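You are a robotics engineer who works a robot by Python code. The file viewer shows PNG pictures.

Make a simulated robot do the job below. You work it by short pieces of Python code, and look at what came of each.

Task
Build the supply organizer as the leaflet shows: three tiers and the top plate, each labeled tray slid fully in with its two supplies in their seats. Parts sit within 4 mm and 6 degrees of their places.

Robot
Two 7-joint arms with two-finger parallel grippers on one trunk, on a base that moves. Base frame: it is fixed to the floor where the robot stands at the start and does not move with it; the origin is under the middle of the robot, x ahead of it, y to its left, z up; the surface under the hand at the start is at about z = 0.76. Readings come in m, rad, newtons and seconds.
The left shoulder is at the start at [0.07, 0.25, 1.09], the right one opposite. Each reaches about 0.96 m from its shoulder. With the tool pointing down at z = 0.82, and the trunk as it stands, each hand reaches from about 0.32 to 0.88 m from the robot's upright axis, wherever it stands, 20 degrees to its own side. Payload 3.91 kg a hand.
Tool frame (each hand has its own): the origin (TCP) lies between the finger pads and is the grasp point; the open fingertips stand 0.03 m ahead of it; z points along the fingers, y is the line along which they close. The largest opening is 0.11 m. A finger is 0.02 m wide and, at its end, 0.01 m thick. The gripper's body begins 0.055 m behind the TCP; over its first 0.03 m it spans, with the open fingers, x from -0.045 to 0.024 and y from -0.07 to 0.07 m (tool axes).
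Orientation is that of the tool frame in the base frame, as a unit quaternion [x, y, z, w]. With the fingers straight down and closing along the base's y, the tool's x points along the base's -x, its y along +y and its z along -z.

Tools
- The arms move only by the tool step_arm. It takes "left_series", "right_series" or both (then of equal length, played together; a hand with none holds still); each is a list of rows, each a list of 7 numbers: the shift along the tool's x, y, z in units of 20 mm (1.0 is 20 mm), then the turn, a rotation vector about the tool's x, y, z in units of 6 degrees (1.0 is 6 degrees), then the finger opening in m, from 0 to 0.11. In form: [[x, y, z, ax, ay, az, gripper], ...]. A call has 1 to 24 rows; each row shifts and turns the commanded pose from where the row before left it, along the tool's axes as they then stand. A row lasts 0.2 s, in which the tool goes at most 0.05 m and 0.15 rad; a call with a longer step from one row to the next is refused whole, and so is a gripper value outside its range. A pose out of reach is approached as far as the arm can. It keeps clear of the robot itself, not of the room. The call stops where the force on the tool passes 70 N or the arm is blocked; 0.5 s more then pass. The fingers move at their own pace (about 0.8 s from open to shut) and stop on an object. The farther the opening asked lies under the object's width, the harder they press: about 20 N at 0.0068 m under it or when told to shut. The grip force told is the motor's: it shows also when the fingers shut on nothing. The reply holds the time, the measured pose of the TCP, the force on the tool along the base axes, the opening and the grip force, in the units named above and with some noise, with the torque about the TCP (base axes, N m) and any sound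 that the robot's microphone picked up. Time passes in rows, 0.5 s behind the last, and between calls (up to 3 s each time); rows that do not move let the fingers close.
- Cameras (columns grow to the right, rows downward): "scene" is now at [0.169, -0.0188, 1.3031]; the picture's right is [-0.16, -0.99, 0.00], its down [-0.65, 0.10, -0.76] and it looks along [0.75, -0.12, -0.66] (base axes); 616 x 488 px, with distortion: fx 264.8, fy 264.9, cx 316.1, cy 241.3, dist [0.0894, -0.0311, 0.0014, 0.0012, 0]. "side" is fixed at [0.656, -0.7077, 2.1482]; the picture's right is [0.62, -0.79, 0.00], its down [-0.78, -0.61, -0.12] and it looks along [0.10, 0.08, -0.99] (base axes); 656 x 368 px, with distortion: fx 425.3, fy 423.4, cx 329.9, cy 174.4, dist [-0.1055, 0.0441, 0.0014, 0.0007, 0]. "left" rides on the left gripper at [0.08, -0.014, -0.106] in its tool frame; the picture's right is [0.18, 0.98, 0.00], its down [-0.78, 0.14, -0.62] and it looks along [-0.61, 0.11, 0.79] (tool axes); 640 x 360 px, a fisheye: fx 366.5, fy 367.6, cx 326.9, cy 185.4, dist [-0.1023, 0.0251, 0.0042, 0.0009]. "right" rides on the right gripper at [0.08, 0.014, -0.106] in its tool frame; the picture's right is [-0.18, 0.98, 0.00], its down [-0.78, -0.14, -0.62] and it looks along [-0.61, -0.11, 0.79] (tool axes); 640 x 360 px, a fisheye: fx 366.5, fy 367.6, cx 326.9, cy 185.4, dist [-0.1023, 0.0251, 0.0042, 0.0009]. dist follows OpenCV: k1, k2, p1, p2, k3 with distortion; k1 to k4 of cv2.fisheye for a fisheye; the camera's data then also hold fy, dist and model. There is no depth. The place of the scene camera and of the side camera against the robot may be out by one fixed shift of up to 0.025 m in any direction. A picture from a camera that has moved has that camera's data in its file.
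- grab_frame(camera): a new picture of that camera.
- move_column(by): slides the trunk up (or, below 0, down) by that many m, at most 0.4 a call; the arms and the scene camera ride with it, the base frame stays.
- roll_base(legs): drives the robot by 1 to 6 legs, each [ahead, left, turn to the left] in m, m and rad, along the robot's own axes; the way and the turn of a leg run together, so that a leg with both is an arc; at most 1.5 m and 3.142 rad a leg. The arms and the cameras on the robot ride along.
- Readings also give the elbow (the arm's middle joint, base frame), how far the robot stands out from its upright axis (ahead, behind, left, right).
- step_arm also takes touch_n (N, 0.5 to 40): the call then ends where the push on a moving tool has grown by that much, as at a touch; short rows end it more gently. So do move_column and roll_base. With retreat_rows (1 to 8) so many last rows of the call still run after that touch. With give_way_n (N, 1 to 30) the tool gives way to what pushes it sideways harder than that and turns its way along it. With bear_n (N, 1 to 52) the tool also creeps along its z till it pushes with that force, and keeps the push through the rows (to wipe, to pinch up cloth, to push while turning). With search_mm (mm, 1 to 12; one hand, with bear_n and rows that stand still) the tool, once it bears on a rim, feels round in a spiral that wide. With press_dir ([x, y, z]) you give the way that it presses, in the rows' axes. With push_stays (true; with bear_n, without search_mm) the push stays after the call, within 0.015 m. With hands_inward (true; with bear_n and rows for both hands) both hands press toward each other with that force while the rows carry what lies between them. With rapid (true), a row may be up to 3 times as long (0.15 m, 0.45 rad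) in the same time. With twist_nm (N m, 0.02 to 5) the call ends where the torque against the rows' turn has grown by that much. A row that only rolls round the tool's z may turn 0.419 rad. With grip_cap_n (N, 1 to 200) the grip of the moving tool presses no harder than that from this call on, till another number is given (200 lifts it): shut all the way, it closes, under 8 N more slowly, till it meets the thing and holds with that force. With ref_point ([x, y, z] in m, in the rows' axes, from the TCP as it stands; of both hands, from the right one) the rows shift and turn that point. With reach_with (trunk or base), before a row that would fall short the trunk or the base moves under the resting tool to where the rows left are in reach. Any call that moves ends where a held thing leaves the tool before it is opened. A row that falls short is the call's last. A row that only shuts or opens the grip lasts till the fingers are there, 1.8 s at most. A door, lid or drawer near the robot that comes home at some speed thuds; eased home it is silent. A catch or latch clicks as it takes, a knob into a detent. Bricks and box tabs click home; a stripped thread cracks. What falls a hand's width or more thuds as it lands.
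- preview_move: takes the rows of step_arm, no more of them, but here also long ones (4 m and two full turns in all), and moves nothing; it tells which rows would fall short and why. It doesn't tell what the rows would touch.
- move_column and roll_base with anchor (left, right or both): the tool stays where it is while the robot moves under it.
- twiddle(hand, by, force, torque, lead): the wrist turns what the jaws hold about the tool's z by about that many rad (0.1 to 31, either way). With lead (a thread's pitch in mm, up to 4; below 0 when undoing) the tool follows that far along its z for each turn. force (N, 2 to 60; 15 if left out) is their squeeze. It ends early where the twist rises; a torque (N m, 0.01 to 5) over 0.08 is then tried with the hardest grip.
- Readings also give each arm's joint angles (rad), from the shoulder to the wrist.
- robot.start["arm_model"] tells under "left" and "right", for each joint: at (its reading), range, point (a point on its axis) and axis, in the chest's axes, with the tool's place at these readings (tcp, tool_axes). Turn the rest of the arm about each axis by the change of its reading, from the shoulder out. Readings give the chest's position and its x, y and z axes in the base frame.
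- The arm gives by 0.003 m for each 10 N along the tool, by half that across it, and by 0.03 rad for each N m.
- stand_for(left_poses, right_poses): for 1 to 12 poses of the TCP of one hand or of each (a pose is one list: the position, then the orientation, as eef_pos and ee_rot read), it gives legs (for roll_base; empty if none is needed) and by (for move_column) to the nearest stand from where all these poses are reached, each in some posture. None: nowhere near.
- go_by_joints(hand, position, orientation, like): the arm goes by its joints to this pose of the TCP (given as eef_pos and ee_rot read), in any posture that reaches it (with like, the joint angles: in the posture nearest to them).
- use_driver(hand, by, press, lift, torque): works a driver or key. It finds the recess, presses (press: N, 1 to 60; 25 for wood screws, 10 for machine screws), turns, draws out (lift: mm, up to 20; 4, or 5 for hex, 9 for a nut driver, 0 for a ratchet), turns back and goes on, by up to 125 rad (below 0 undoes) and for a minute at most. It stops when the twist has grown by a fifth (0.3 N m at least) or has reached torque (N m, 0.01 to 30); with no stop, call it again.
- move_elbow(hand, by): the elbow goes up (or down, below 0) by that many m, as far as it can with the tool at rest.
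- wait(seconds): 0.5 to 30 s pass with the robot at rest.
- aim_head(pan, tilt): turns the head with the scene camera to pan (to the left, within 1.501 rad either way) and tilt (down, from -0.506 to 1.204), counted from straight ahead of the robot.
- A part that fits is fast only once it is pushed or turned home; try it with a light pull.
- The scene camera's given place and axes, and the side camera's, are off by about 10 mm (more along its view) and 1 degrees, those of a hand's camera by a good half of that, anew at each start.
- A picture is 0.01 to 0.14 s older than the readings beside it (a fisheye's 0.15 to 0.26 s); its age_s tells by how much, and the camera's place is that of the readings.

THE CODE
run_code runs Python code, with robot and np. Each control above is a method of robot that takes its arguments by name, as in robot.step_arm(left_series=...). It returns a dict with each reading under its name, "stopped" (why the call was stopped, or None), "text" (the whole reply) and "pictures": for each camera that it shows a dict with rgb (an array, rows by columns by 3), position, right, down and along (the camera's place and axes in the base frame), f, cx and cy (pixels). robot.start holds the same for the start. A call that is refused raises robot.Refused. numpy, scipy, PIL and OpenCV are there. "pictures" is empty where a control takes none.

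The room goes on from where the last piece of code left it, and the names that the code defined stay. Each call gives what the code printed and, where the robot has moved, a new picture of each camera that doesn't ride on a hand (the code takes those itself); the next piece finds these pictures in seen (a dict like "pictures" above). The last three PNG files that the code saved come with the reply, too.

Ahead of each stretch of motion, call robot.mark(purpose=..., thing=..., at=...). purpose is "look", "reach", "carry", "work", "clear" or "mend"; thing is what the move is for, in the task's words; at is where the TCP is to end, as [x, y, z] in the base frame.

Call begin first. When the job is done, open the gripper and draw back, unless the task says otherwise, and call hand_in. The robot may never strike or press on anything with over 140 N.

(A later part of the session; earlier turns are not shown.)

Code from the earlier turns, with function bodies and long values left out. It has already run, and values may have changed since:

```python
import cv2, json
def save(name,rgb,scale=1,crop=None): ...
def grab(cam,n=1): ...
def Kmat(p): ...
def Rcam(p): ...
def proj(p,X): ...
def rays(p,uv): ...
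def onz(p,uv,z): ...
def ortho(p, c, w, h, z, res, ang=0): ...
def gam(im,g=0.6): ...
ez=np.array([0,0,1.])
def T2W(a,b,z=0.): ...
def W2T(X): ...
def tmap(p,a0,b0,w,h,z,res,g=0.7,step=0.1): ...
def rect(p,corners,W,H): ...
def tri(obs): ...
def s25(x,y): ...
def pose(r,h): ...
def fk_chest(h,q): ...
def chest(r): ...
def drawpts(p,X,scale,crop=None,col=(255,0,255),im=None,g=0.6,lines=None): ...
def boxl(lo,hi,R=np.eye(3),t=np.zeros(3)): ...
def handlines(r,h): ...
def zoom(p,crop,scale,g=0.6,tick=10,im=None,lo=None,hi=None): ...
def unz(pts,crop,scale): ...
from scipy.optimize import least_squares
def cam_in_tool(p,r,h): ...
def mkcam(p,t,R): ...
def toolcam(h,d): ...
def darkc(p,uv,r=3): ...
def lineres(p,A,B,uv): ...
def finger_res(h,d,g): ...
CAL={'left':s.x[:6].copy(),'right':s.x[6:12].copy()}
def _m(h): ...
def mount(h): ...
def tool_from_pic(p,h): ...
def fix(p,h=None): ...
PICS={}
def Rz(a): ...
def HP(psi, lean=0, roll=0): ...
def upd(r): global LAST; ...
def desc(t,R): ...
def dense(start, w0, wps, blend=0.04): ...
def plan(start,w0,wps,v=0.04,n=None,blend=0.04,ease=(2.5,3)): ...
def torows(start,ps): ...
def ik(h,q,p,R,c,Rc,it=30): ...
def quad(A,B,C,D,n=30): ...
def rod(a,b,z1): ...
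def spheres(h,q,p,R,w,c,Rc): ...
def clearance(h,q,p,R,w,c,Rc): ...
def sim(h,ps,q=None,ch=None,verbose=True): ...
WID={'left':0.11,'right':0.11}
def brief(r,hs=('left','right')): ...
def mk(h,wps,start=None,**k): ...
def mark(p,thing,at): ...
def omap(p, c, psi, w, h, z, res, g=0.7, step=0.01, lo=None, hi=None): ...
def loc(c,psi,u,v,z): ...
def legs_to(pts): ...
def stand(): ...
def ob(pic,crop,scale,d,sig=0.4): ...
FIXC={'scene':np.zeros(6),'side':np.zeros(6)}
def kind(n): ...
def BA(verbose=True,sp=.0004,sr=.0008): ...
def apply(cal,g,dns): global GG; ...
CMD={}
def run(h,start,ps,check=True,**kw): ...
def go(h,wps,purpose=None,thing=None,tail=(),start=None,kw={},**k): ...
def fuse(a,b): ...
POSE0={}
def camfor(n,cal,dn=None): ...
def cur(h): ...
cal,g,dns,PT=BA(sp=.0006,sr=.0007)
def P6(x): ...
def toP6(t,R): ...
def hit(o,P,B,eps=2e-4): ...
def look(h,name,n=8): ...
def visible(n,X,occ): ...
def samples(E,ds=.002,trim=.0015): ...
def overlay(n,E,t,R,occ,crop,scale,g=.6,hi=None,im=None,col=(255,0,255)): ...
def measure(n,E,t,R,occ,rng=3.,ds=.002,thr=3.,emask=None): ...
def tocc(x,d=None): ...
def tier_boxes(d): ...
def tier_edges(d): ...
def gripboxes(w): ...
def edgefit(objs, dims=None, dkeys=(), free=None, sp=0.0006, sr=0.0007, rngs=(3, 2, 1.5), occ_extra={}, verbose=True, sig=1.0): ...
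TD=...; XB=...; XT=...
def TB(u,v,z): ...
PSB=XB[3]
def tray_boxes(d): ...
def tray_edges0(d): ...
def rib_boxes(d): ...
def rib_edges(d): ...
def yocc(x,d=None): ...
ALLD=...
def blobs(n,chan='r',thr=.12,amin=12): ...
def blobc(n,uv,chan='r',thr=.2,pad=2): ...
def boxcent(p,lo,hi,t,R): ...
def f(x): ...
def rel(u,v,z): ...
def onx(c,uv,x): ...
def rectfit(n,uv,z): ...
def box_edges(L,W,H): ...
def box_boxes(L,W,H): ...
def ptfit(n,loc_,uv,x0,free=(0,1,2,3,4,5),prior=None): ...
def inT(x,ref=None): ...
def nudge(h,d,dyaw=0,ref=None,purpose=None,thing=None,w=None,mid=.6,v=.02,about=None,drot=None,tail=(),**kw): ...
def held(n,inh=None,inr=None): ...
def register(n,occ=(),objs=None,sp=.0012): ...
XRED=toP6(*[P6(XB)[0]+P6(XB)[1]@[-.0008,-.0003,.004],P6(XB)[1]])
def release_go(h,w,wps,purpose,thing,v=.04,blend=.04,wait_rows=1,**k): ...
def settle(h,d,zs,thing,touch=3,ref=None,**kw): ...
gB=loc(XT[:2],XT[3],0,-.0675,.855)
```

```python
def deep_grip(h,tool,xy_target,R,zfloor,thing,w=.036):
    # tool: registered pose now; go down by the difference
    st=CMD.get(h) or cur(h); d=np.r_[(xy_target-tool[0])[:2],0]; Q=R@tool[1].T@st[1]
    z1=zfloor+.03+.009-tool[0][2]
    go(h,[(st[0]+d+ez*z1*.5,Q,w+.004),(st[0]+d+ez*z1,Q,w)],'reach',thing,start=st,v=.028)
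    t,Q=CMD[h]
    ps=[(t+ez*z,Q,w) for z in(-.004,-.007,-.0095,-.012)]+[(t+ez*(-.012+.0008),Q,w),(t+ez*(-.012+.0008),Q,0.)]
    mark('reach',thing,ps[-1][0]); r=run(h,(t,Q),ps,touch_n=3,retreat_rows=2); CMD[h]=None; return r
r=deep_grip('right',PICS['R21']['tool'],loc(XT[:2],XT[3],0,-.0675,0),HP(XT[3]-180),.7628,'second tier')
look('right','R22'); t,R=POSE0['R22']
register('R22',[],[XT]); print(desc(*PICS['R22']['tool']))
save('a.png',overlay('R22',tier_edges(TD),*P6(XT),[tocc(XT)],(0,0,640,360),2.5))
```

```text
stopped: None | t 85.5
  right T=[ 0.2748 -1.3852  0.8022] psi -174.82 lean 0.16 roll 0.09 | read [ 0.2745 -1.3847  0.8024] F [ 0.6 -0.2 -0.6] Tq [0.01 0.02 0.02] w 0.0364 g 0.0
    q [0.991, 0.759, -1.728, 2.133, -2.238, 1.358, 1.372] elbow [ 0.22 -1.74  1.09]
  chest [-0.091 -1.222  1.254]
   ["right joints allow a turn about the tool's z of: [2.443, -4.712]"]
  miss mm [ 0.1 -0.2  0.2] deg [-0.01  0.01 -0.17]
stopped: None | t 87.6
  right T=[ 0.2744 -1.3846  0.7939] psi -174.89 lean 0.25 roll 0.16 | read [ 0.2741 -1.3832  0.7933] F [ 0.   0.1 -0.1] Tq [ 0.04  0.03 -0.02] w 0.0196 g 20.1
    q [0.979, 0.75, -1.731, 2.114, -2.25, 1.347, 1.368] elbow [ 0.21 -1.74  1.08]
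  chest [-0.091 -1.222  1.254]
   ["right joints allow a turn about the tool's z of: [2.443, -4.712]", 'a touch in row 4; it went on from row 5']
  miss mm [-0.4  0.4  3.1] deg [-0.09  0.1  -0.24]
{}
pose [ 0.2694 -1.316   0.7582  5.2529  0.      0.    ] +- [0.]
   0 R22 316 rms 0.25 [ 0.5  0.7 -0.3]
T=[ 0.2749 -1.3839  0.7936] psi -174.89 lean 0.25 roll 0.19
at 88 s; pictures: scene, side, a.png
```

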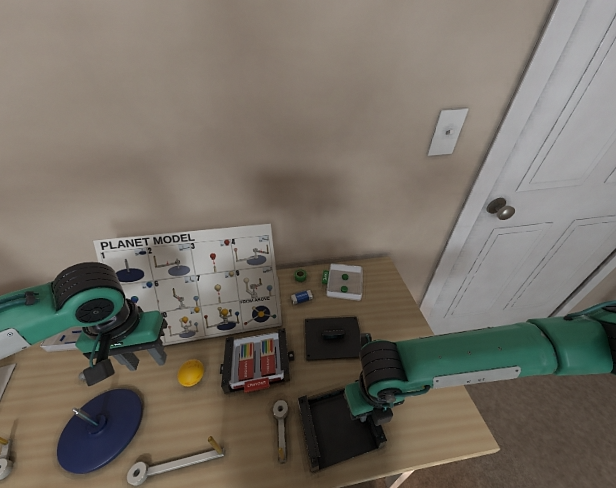

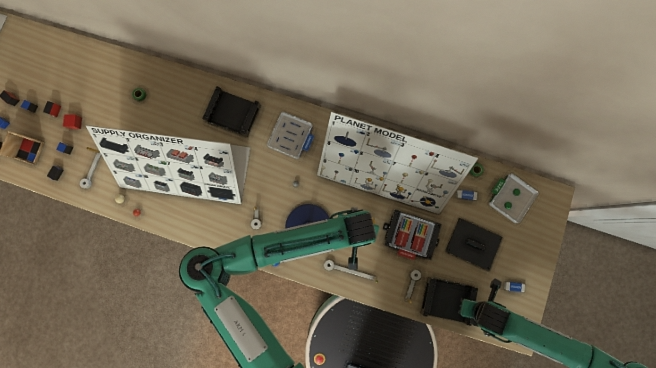

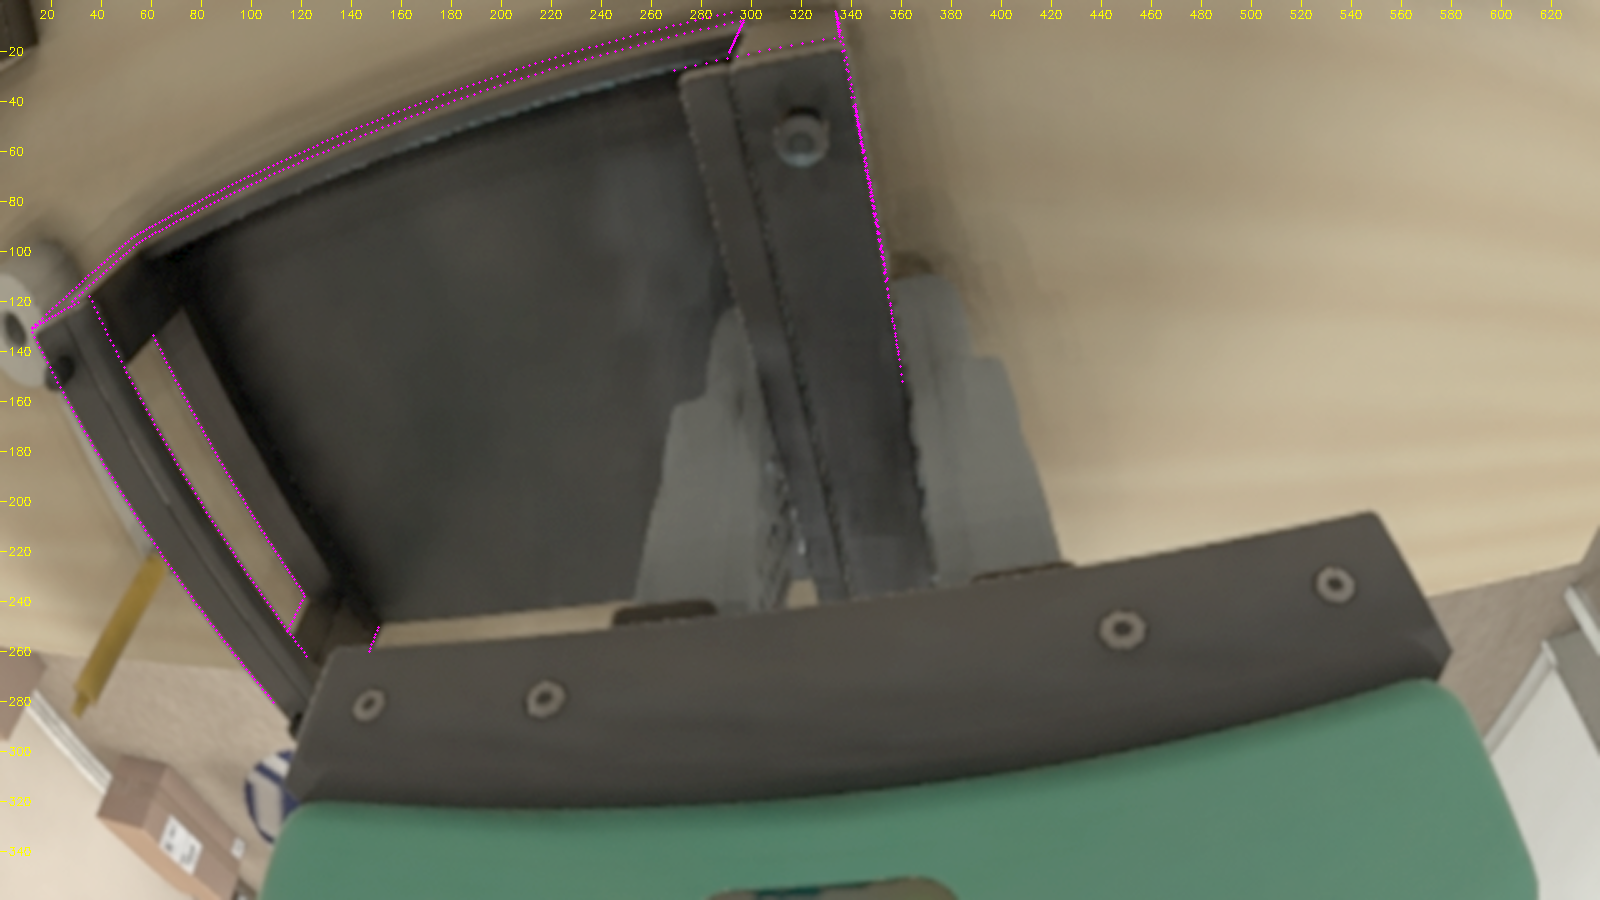

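```python
t,R=PICS['R22']['tool']; INH=R.T@(P6(XT)[0]-t); INHR=R.T@P6(XT)[1]; print(INH)
def tool_for(x):
    t,R=P6(x); Rt=R@INHR.T; return t-Rt@INH,Rt
X2=XB+[0,0,.0395,0,0,0]
hov,Rh=tool_for(X2+[0,0,.016,0,0,0])
t,R=cur('right')
wps=[(t+[0,0,.10],R,0),(hov+[0,0,.045],Rh,0),(hov,Rh,0)]
st,ps=mk('right',wps,v=.035,blend=.025); sim('right',ps)
r=go('right',wps,'carry','second tier',v=.035,blend=.025)
look('right','R23',10); look('left','L23',10); look('scene','C23',8)
save('a.png',gam(PICS['R23']['rgb'],.55),2.5); save('c.png',zoom(PICS['L23'],(0,0,220,200),6,g=.6,hi=170))
```

```text
[ 0.0008 -0.0682  0.0352]
right n 13 ikerr 0.0002 margin 0.26 q [ 1.14  0.25 -1.58  1.57 -1.98  1.46  1.33] elbow [ 0.32 -1.56  1.09] {'planet': (0.071, 'cam', 12)}
stopped: None | t 90.6
  right T=[ 0.4354 -1.2092  0.851 ] psi 179.54 lean 0.23 roll -0.17 | read [ 0.4342 -1.2084  0.851 ] F [ 0.8  0.6 -2.3] Tq [-0.09  0.04 -0.01] w 0.0196 g 20.4
    q [1.138, 0.251, -1.573, 1.574, -1.991, 1.461, 1.33] elbow [ 0.32 -1.56  1.09]
  chest [-0.089 -1.221  1.255]
   ["right joints allow a turn about the tool's z of: [2.269, -4.363]"]
  miss mm [-0.   1.   1.8] deg [ 0.36 -0.02 -0.06]
at 91 s; pictures: scene, side, a.png, c.png
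```

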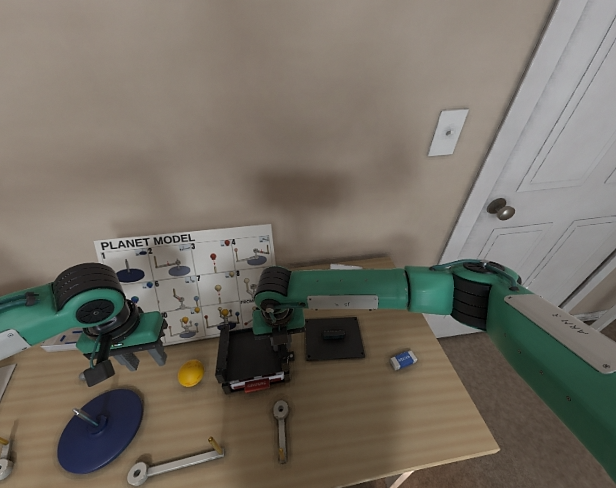

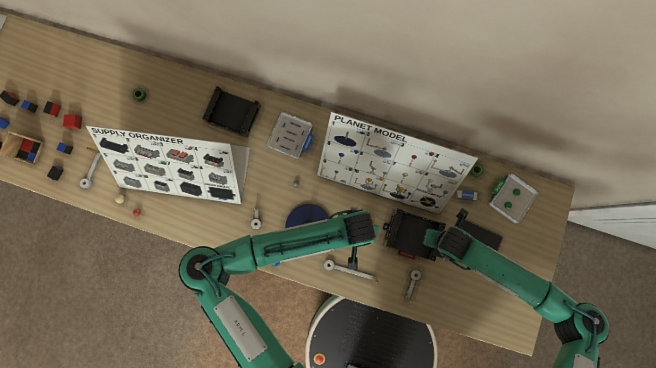

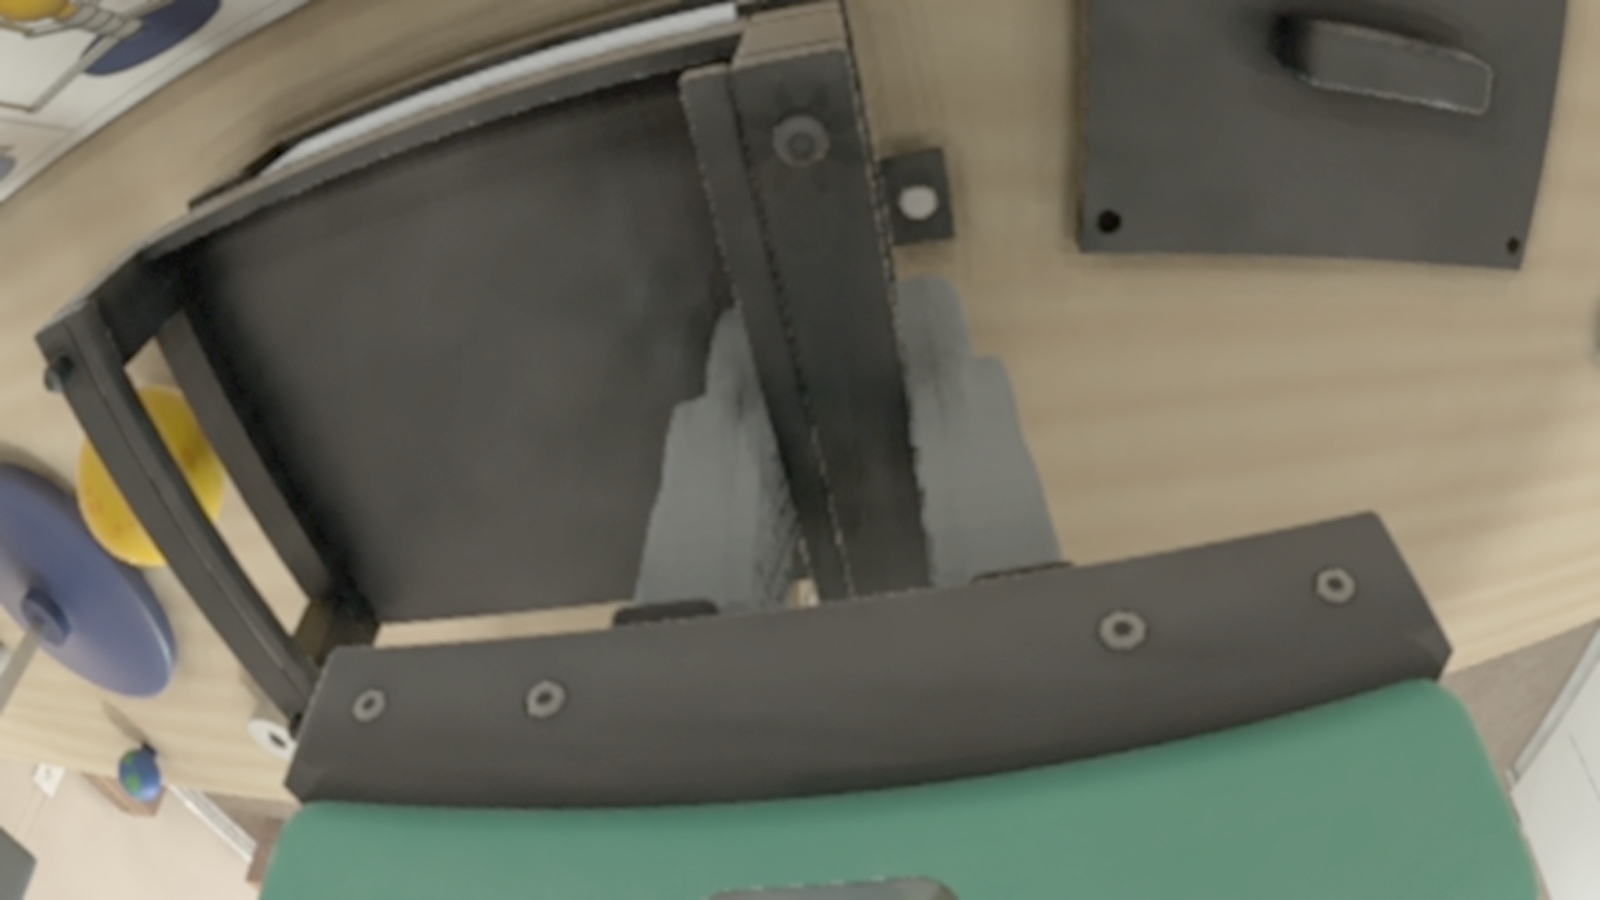

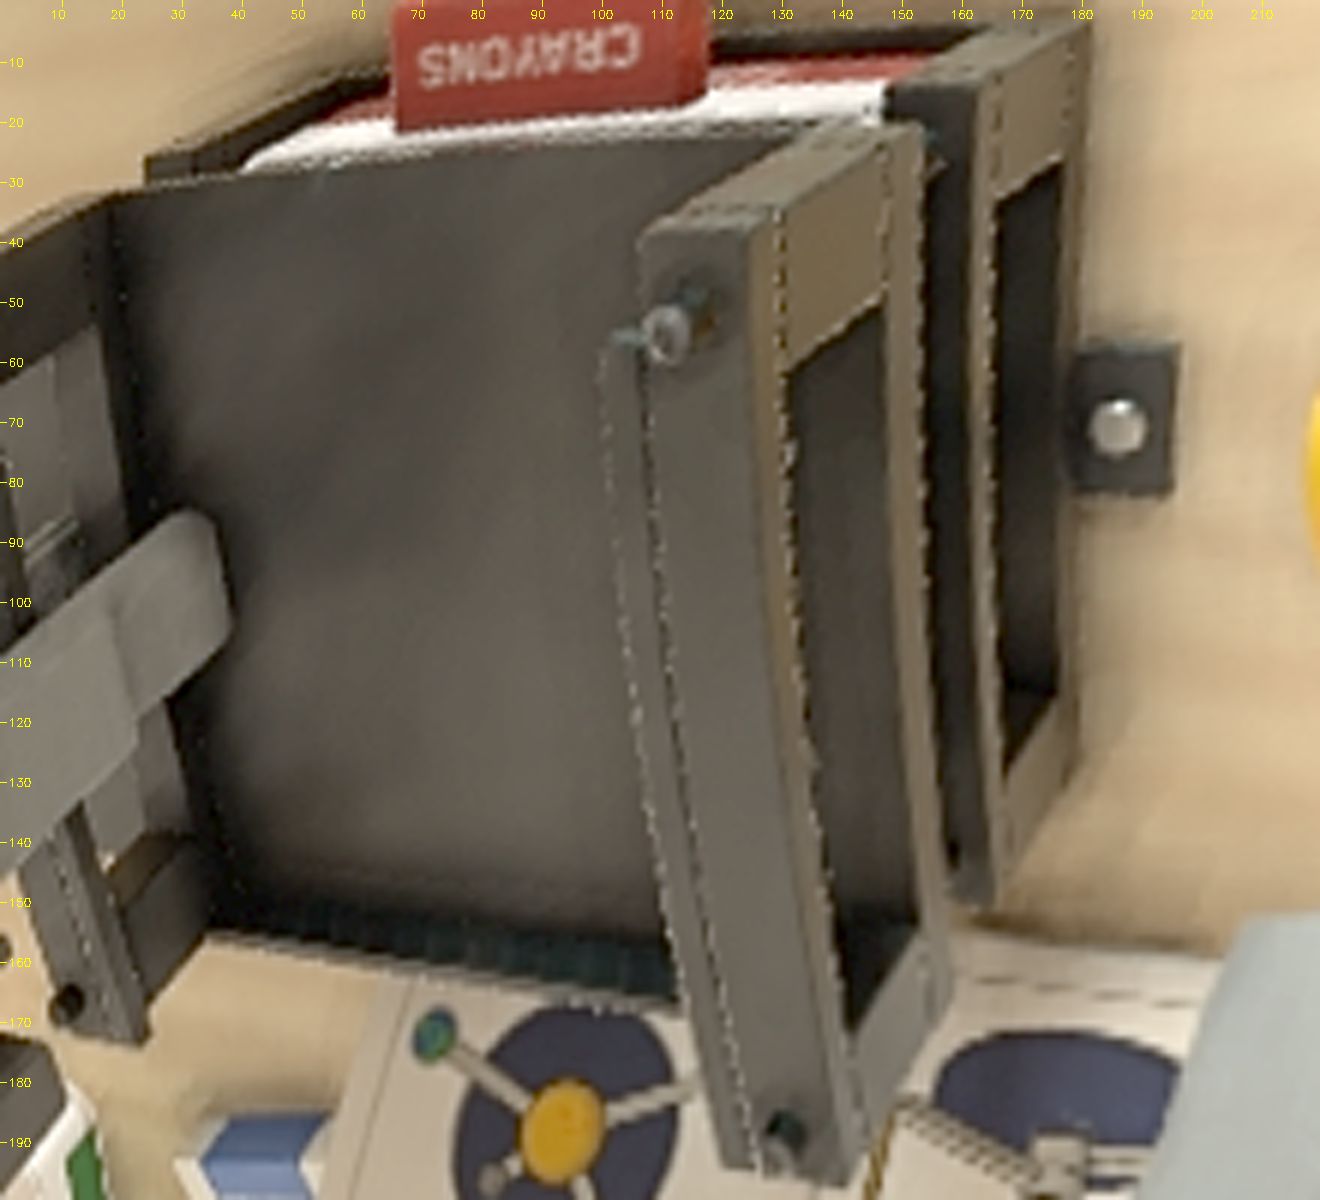

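```python
def sheet(items,half=14,scale=9,cols=6,g=.6):
    tiles=[];meta=[]
    for lab,n,X in items:
        uv=proj(PICS[n],X)[0] if len(X)==3 else np.array(X,float); x,y=np.round(uv).astype(int); im=np.pad(PICS[n]['rgb'],((60,60),(60,60),(0,0)))
        if not(-5<x<645 and -5<y<493): continue
        a=im[y+60-half:y+60+half,x+60-half:x+60+half].astype(np.float32); hi=max(np.percentile(a,97),30)
        a=cv2.resize(gam(np.clip(a/hi,0,1)*255,g),None,fx=scale,fy=scale,interpolation=cv2.INTER_CUBIC)
        q=(uv-[x-half,y-half]+.5)*scale-.5; cv2.drawMarker(a,(int(round(q[0])),int(round(q[1]))),(255,0,255),cv2.MARKER_CROSS,9,1)
        cv2.putText(a,'%d %s %s'%(len(tiles),n,lab),(3,12),0,.45,(255,255,0),1); cv2.rectangle(a,(0,0),(a.shape[1]-1,a.shape[0]-1),(255,255,255),1)
        tiles.append(a); meta.append((lab,n,(x-half,y-half)))
    while len(tiles)%cols: tiles.append(np.zeros_like(tiles[0]))
    im=np.vstack([np.hstack(tiles[i:i+cols]) for i in range(0,len(tiles),cols)])
    def conv(i,X,Y):
        S=2*half*scale; return unz([(X-(i%cols)*S,Y-(i//cols)*S)],meta[i][2],scale)[0]
    return im,meta,conv
def W(x,u,v,z): t,R=P6(x); return t+R@np.array([u,v,z])/1000
PIN={'FL':(-51,71),'FR':(-51,-71),'BL':(51,71),'BR':(51,-71)}; PZ=45.5
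XH=held('R23')
it=[('p'+k,n,W(XB,*PIN[k],PZ)) for n,ks in(('L11',['FL','FR']),('L14',['FL','BR']),('L15',['FL','FR','BR']),('L16',['FL','FR','BR']),('L21',['FL','FR','BL','BR']),('R18',['BL','BR','FL']),('R19',['BL','BR']),('R20',['BL','BR']),('R12',['FR','BL'])) for k in ks]
it+=[('q'+k,n,W(XH,*PIN[k],PZ)) for n,ks in(('L23',['FL','BL','BR']),('R23',['BL','BR'])) for k in ks]
im,meta,conv=sheet(it); save('a.png',im)
```

```text
at 91 s; pictures: a.png
```

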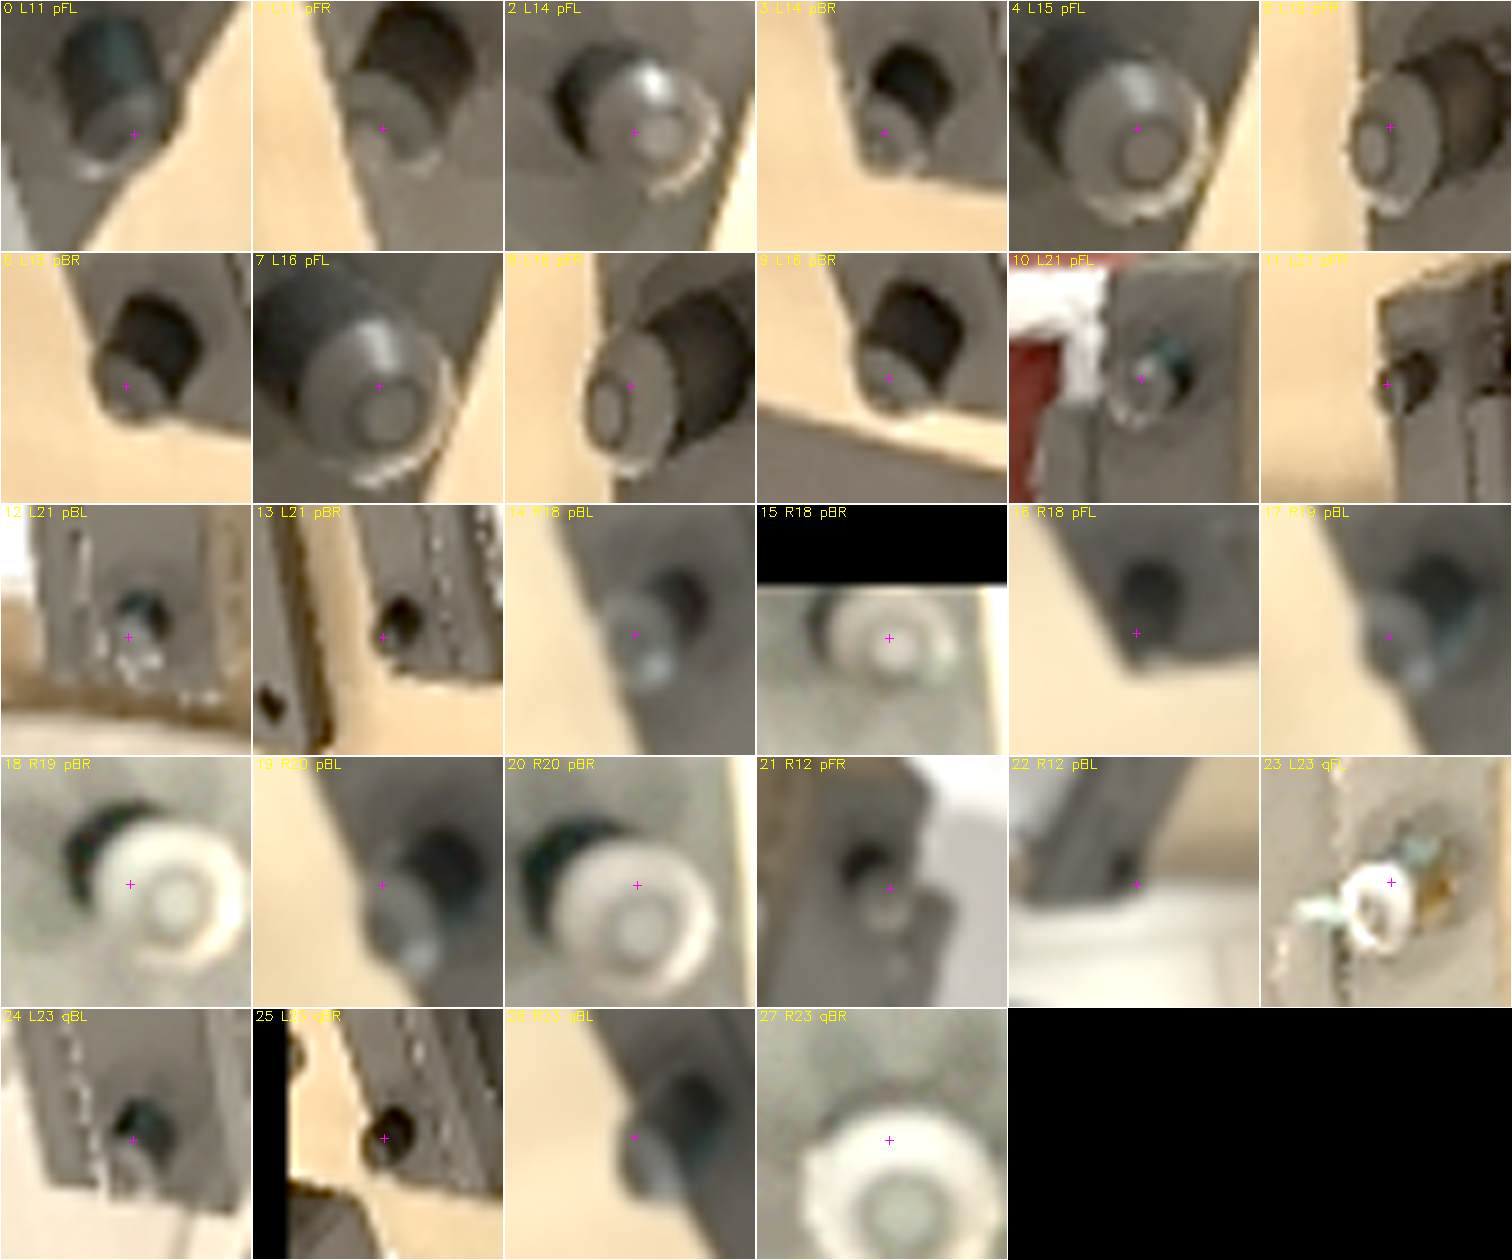

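```python
picks={2:(660,133),3:(890,146),4:(1147,153),5:(1370,150),6:(125,405),7:(386,413),8:(604,412),9:(888,394),10:(1136,396),15:(893,650),18:(177,904),20:(637,929),19:(390,932),17:(1385,652),14:(632,648),23:(1371,910),24:(125,1175),25:(378,1155),26:(640,1172),27:(903,1213)}
LO=[(meta[i][0],meta[i][1],conv(i,*xy),.4 if i in(2,4,5,7,8,15,18,20,23,27) else .8) for i,xy in picks.items()]
def spot(n,X,dark=True,r=6):
    p=PICS[n]; uv=proj(p,X)[0]; g=p['rgb'].astype(float).mean(2); H_,W_=g.shape
    if not(r+3<uv[0]<W_-r-4 and r+3<uv[1]<H_-r-4): return None
    for _ in range(3):
        x,y=np.round(uv).astype(int); s=g[y-r:y+r+1,x-r:x+r+1]; s=-s if dark else s
        if s.shape!=(2*r+1,2*r+1): return None
        yy,xx=np.mgrid[-r:r+1,-r:r+1]; m=xx**2+yy**2<=r*r+1; bg=np.percentile(s[m],30); w=np.clip((s-bg)/(s[m].max()-bg)-.35,0,.3)*m
        uv=np.array([x+(w*xx).sum()/w.sum(),y+(w*yy).sum()/w.sum()])
    return uv
FP={'earR':W(XB,0,-85.5,5.5),'earL':W(XB,0,85.5,5.5),'h_nl':PT['h_nl'],'h_fl':PT['h_fl'],'h_nr':PT['h_nr']}
chk=[]
for k,ns in {'earR':['R9','R12','R23'],'earL':['L21','L23','R5'],'h_nl':['L11','L14','L15','L16','L21','R9','R18','R19','R20','R23'],'h_fl':['L14','L15','L16','L21'],'h_nr':['R9','R23']}.items():
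    for n in ns:
        uv=spot(n,FP[k],dark=k[0]=='h',r=9 if k[0]=='e' or n in('L15','L16','R19','R20','R18','R23','L14') else 6)
        if uv is not None: LO.append((k,n,uv,.5)); chk.append((k,n,uv))
im,_,_=sheet(chk,half=14,scale=7,cols=8); save('a.png',im)
def localBA(LO,XH0):
    pics=sorted({o[1] for o in LO}); fk=sorted({o[0] for o in LO if o[0][0] not in'pq'}); cal={**CAL,**FIXC}
    def un(x): return x[:3],np.r_[x[3:5],XB[2],x[5],0,0],x[6:12],x[12:12+3*len(fk)].reshape(-1,3),x[12+3*len(fk):].reshape(-1,6)
    def f(x):
        pat,xb,xh,F,dn=un(x); cams={p:camfor(p,cal,dn[j]) for j,p in enumerate(pics)}; res=[]
        for k,n,uv,s in LO:
            if k[0] in'pq': X=W(xb if k[0]=='p' else xh,np.sign(PIN[k[1:]][0])*pat[0],np.sign(PIN[k[1:]][1])*pat[1],pat[2])
            else: X=F[fk.index(k)]
            res.append((proj(cams[n],X)[0]-uv)/s)
        return np.concatenate(res+[dn[:,:3].ravel()/.0012,dn[:,3:].ravel()/.001,(xh-XH0)/np.array([.003,.003,.003,.5,.4,.4])])
    x0=np.r_[51,71,47,XB[:2],XB[3],XH0,np.ravel([FP[k] for k in fk]),np.zeros(6*len(pics))]
    s=least_squares(f,x0,x_scale=np.r_[1,1,1,.001,.001,.5,.001,.001,.001,.5,.5,.5,np.full(len(x0)-12,.001)],loss='soft_l1')
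    pat,xb,xh,F,dn=un(s.x); print('pattern',pat,'base',xb,'held',xh); e=np.linalg.norm(s.fun[:2*len(LO)].reshape(-1,2),axis=1); print([(o[0],o[1],round(v,1)) for o,v in zip(LO,e) if v>1.5])
    for j,p in enumerate(pics): PICS[p]=camfor(p,cal,dn[j])
    print({p:np.round(W2T(dn[j,:3])*1000,1).tolist() for j,p in enumerate(pics)}); print({k:W2T(F[i]) for i,k in enumerate(fk)})
    return pat,xb,xh,dict(zip(fk,F))
pat,XBp,XHp,FPn=localBA(LO,XH); print('held in base',inT(XHp,XBp))
```

```text
pattern [50.6099 70.3165 47.6456] base [ 0.436  -1.1423  0.7583 -0.2003  0.      0.    ] held [ 0.4364 -1.1409  0.8175 -0.5137  0.2299  0.3669]
[('h_nl', 'L15', np.float64(2.9)), ('h_nl', 'L21', np.float64(5.9))]
{'L11': [-0.1, 0.5, -0.7], 'L14': [0.2, -3.4, -0.3], 'L15': [-0.4, -1.1, 0.2], 'L16': [-0.4, -1.1, 0.2], 'L21': [-0.9, -0.5, 1.2], 'L23': [0.2, -1.6, -0.2], 'R12': [-0.8, 1.0, 0.0], 'R18': [0.4, 1.5, -0.4], 'R19': [0.6, 1.8, 0.2], 'R20': [1.2, 1.1, -0.5], 'R23': [1.3, 0.5, 1.3], 'R5': [-0.2, 0.1, -0.1], 'R9': [-1.1, 0.1, -0.5]}
{'earL': array([ 0.4302, -1.0507,  0.7789]), 'earR': array([ 0.4359, -1.2277,  0.7636]), 'h_fl': array([ 0.5309, -1.2856,  0.7585]), 'h_nl': array([ 0.425 , -1.2728,  0.7653]), 'h_nr': array([ 0.4083, -1.414 ,  0.7653])}
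held in base [ 0.4073  1.3857 59.252  -0.3135  0.2299  0.3669]
at 91 s; pictures: a.png
```

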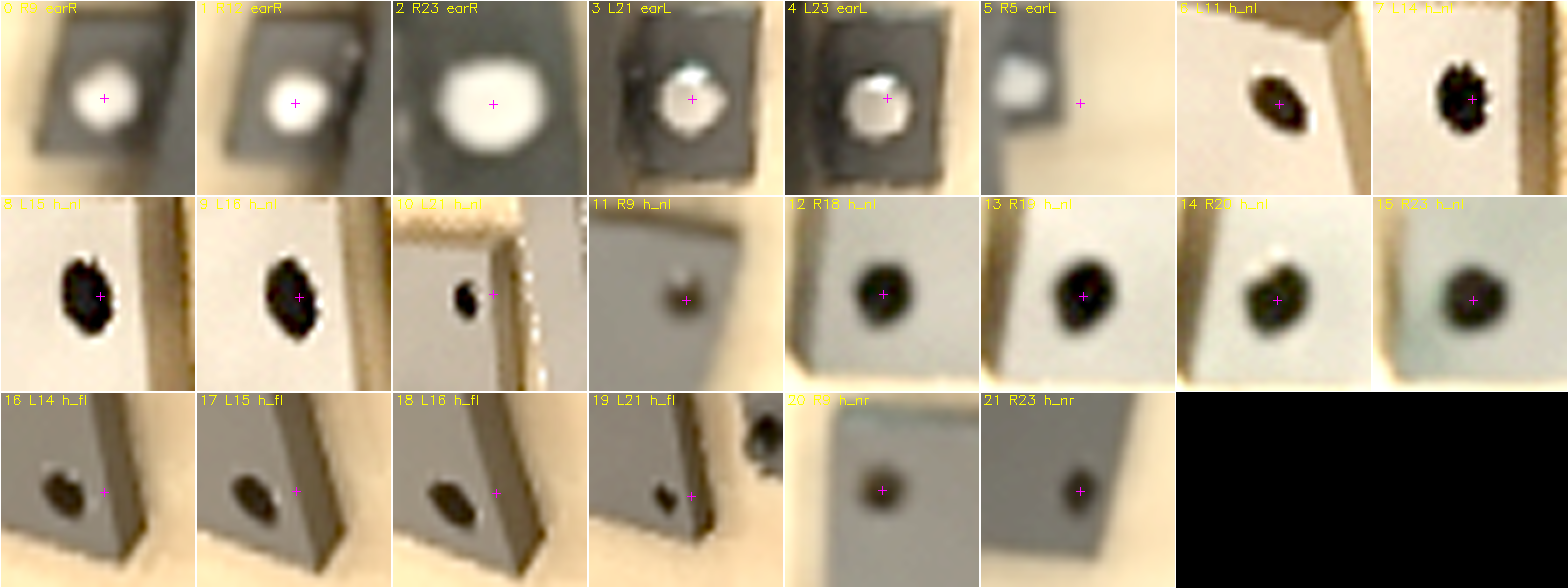

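```python
_,meta2,conv2=sheet(chk,half=14,scale=7,cols=8)
for i,xy in {3:(691,101),4:(878,105),5:(1020,83),7:(1463,98),8:(86,297),9:(291,299),10:(465,300),16:(64,495),17:(254,498),18:(452,503),19:(665,498)}.items():
    k,n,_=meta2[i]; LO=[o for o in LO if not(o[0]==k and o[1]==n)]+[(k,n,conv2(i,*xy),.4)]
pat,XBp,XHp,FPn=localBA(LO,XH); print('held in base',inT(XHp,XBp))
hocc=(*POSE0['R23'],np.vstack([gripboxes(.0196),[[(-.05,-.06,-.26),(.05,.06,-.05)]]]))
_,(xb,xh),_=edgefit([dict(x=XB,free=[0],prior=np.full(6,1e-5),pics=['L23','C23','R23'],E=tier_edges,B=tier_boxes),dict(x=XHp,free=[0,1,2,3,4,5],prior=np.array([.003,.003,.003,.5,.4,.4]),pics=['L23','C23','R23'],E=tier_edges,B=tier_boxes)],ALLD,sp=.0012,occ_extra={'L23':[hocc,yocc(XRED)],'C23':[hocc,yocc(XRED)],'R23':[yocc(XRED)]})
print('edge: held in base',inT(xh))
im=overlay('L23',tier_edges(TD),*P6(xh),[tocc(xh)],(0,0,220,200),6,hi=170)
save('a.png',overlay('L23',tier_edges(TD),*P6(XB),[tocc(xh),tocc(XB)],(0,0,220,200),6,im=im,col=(0,255,0)))
```

```text
pattern [50.5891 70.5455 47.5016] base [ 0.4361 -1.1422  0.7583 -0.2085  0.      0.    ] held [ 0.4362 -1.1409  0.8171 -0.5089  0.121   0.3671]
[]
{'L11': [-0.1, 0.3, -0.4], 'L14': [0.3, -3.0, -0.5], 'L15': [-0.4, -0.9, 0.3], 'L16': [-0.4, -0.9, 0.3], 'L21': [-0.6, -0.8, -0.0], 'L23': [-0.2, -1.0, -0.3], 'R12': [-0.6, 0.9, 0.1], 'R18': [0.6, 1.5, -0.0], 'R19': [0.7, 1.8, 0.6], 'R20': [1.4, 1.1, -0.2], 'R23': [1.1, 0.3, 1.3], 'R5': [-0.5, 0.4, -0.3], 'R9': [-0.9, -0.0, -0.5]}
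{'earL': array([ 0.4375, -1.0569,  0.762 ]), 'earR': array([ 0.4359, -1.2279,  0.7639]), 'h_fl': array([ 0.5269, -1.2864,  0.7643]), 'h_nl': array([ 0.425 , -1.273 ,  0.7657]), 'h_nr': array([ 0.4084, -1.414 ,  0.7656])}
held in base [ 0.156   1.3493 58.8085 -0.3003  0.121   0.3671]
{}
pose [ 0.4365 -1.142   0.7583 -0.257   0.      0.    ] +- [0.]
pose [ 0.4366 -1.1407  0.8167 -0.4161 -0.2145  0.5541] +- [0.0001 0.0001 0.0003 0.0526 0.1137 0.1188]
   0 L23 305 rms 0.32 [ 0.5 -1.5 -2.6]
   0 C23 223 rms 0.45 [ 0.3 -0.2  1. ]
   0 R23 175 rms 0.26 [1.2 0.4 0.5]
   1 L23 446 rms 0.64 [ 0.5 -1.5 -2.6]
   1 C23 322 rms 0.47 [ 0.3 -0.2  1. ]
   1 R23 391 rms 0.41 [1.2 0.4 0.5]
edge: held in base [ 0.0667  1.3347 58.3747 -0.1591 -0.2145  0.5541]
at 91 s; pictures: a.png
```

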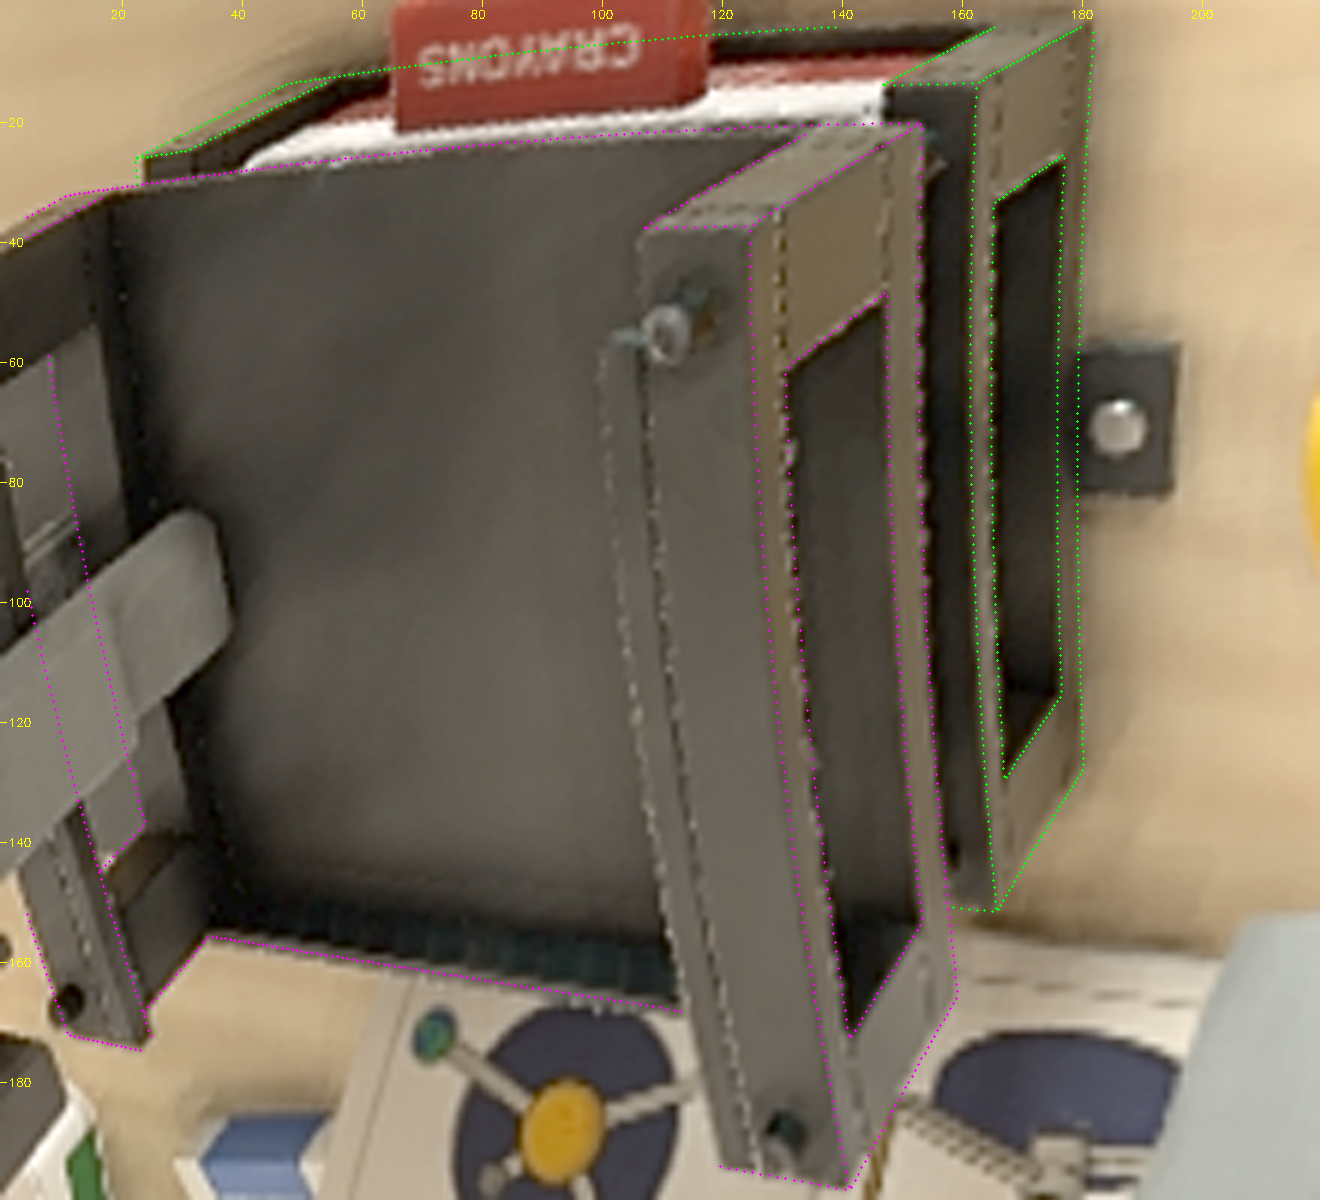

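```python
ctr=P6(xh)[0]
r=nudge('right',(-.1,-1.1,-9),drot=(.2,0,-.4),about=ctr,purpose='carry',thing='second tier',mid=.7)
look('right','R24',6); look('left','L24',6)
def refit(ns,x0,base=None,extra=(),w=.0196,hand='right'):
    hn=[n for n in ns if kind(n)==hand][0]
    hocc=(*POSE0[hn],np.vstack([gripboxes(w),[[(-.05,-.06,-.26),(.05,.06,-.05)]]])); base=base or [XB]
    _,xs,_=edgefit([dict(x=b,free=[0],prior=np.full(6,1e-5),pics=ns,E=tier_edges,B=tier_boxes) for b in base]+[dict(x=x0,free=[0,1,2,3,4,5],prior=np.array([.003,.003,.003,.5,.4,.4]),pics=ns,E=tier_edges,B=tier_boxes)],ALLD,sp=.0012,
        occ_extra={n:([hocc] if n!=hn else [])+[yocc(XRED)]+list(extra) for n in ns},verbose=False)
    print('held in base',inT(xs[-1],base[-1])); return xs[-1]
t,R=PICS['R23']['tool']; INH=R.T@(P6(xh)[0]-t); INHR=R.T@P6(xh)[1]
x0=held('R24'); x0[:3]+=[.0012,.0004,.0005]
xh=refit(['L24','R24'],x0)
```

```text
stopped: None | t 91.5
  right T=[ 0.4352 -1.2114  0.8421] psi 179.89 lean 0.42 roll 0.58 | read [ 0.4347 -1.2107  0.8414] F [-0.3 -1.4 -1.1] Tq [-0.09  0.01 -0.05] w 0.0196 g 20.3
    q [1.131, 0.248, -1.583, 1.559, -1.998, 1.459, 1.319] elbow [ 0.33 -1.56  1.08]
  chest [-0.089 -1.221  1.255]
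   ["right joints allow a turn about the tool's z of: [2.269, -4.363]"]
  miss mm [-0.3 -0.4  1.3] deg [0.01 0.17 0.09]
held in base [ 0.9224 -1.9015 43.543   0.258  -0.1356 -0.1287]
at 91 s; pictures: scene, side
```

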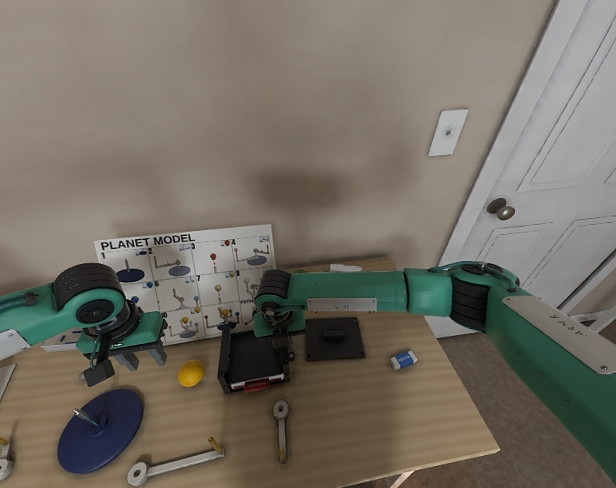

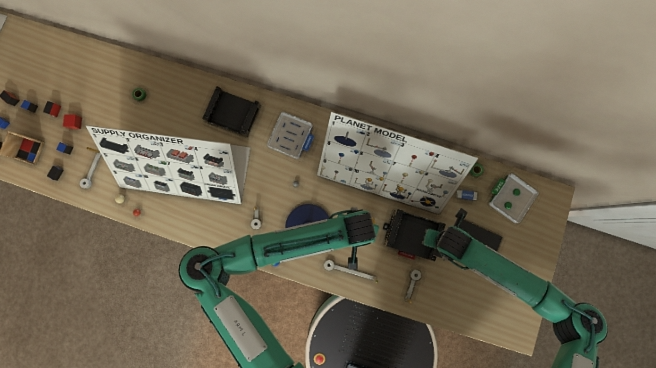

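```python
from scipy.signal import fftconvolve
def track(n0,n1,uv0,uv1,r=7,s=5):
    # template match around uv1, subpixel
    a=cv2.getRectSubPix(PICS[n0]['rgb'].astype(np.float32),(2*r+1,2*r+1),tuple(map(float,uv0))); b=cv2.getRectSubPix(PICS[n1]['rgb'].astype(np.float32),(2*(r+s)+1,)*2,tuple(map(float,uv1)))
    k=4; A=cv2.resize(a,None,fx=k,fy=k,interpolation=cv2.INTER_CUBIC); B=cv2.resize(b,None,fx=k,fy=k,interpolation=cv2.INTER_CUBIC)
    m=cv2.matchTemplate(B,A,cv2.TM_CCOEFF_NORMED); y,x=np.unravel_index(m.argmax(),m.shape); return np.array(uv1)+[x/k-s,y/k-s],m.max()
def carry_obs(LO,pairs,xh_old,xh_new,pat):
    out=[o for o in LO if o[0][0]!='q']
    for k,n,uv,s in LO:
        if n in pairs:
            n1=pairs[n]
            if k[0]=='q':
                l=(np.sign(PIN[k[1:]][0])*pat[0],np.sign(PIN[k[1:]][1])*pat[1],pat[2]); X0,X1=W(xh_old,*l),W(xh_new,*l)
            else: X0=X1=FPn[k]
            u,c=track(n,n1,uv,uv+proj(PICS[n1],X1)[0]-proj(PICS[n],X0)[0]); print(k,n1,round(c,2),end='; '); out.append((k,n1,u,s))
    return out
for n in('L23','R23','L24','R24'): PICS[n]=camfor(n,{**CAL,**FIXC})
x23=held('R23'); x0=held('R24')
LO2=carry_obs(LO,{'L23':'L24','R23':'R24'},x23,x0,pat)
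_,XBp2,XHp2,_=localBA(LO2,x0); print('held in base',inT(XHp2,XBp2))
save('a.png',zoom(PICS['L24'],(0,0,220,200),6,g=.6,hi=170))
```

```text
qFL L24 0.85; qBL L24 0.98; qBR L24 0.79; qBL R24 1.0; qBR R24 0.99; earR R24 0.98; h_nl R24 0.91; h_nr R24 1.0; earL L24 0.98; pattern [50.5761 70.579  47.4866] base [ 0.436  -1.1424  0.7583 -0.2061  0.      0.    ] held [ 0.4356 -1.1424  0.8049 -0.3282  0.2182  0.0572]
[]
{'L11': [-0.2, 0.2, -0.4], 'L14': [0.2, -3.2, -0.4], 'L15': [-0.5, -1.0, 0.4], 'L16': [-0.5, -1.1, 0.4], 'L21': [-0.7, -0.7, 0.1], 'L23': [-0.3, -0.7, 0.1], 'L24': [-0.2, -0.7, 0.2], 'R12': [-0.8, 0.9, 0.0], 'R18': [0.5, 1.4, 0.0], 'R19': [0.6, 1.6, 0.7], 'R20': [1.2, 0.9, -0.2], 'R23': [0.6, 0.1, 0.5], 'R24': [1.4, 1.0, -0.3], 'R5': [-0.5, 0.4, -0.3], 'R9': [-0.9, 0.1, -0.9]}
{'earL': array([ 0.4376, -1.0569,  0.7619]), 'earR': array([ 0.4358, -1.2279,  0.7638]), 'h_fl': array([ 0.527 , -1.2868,  0.7641]), 'h_nl': array([ 0.4249, -1.2732,  0.7657]), 'h_nr': array([ 0.4082, -1.4138,  0.7654])}
held in base [-0.339   0.0065 46.6369 -0.1221  0.2182  0.0572]
at 91 s; pictures: a.png
```

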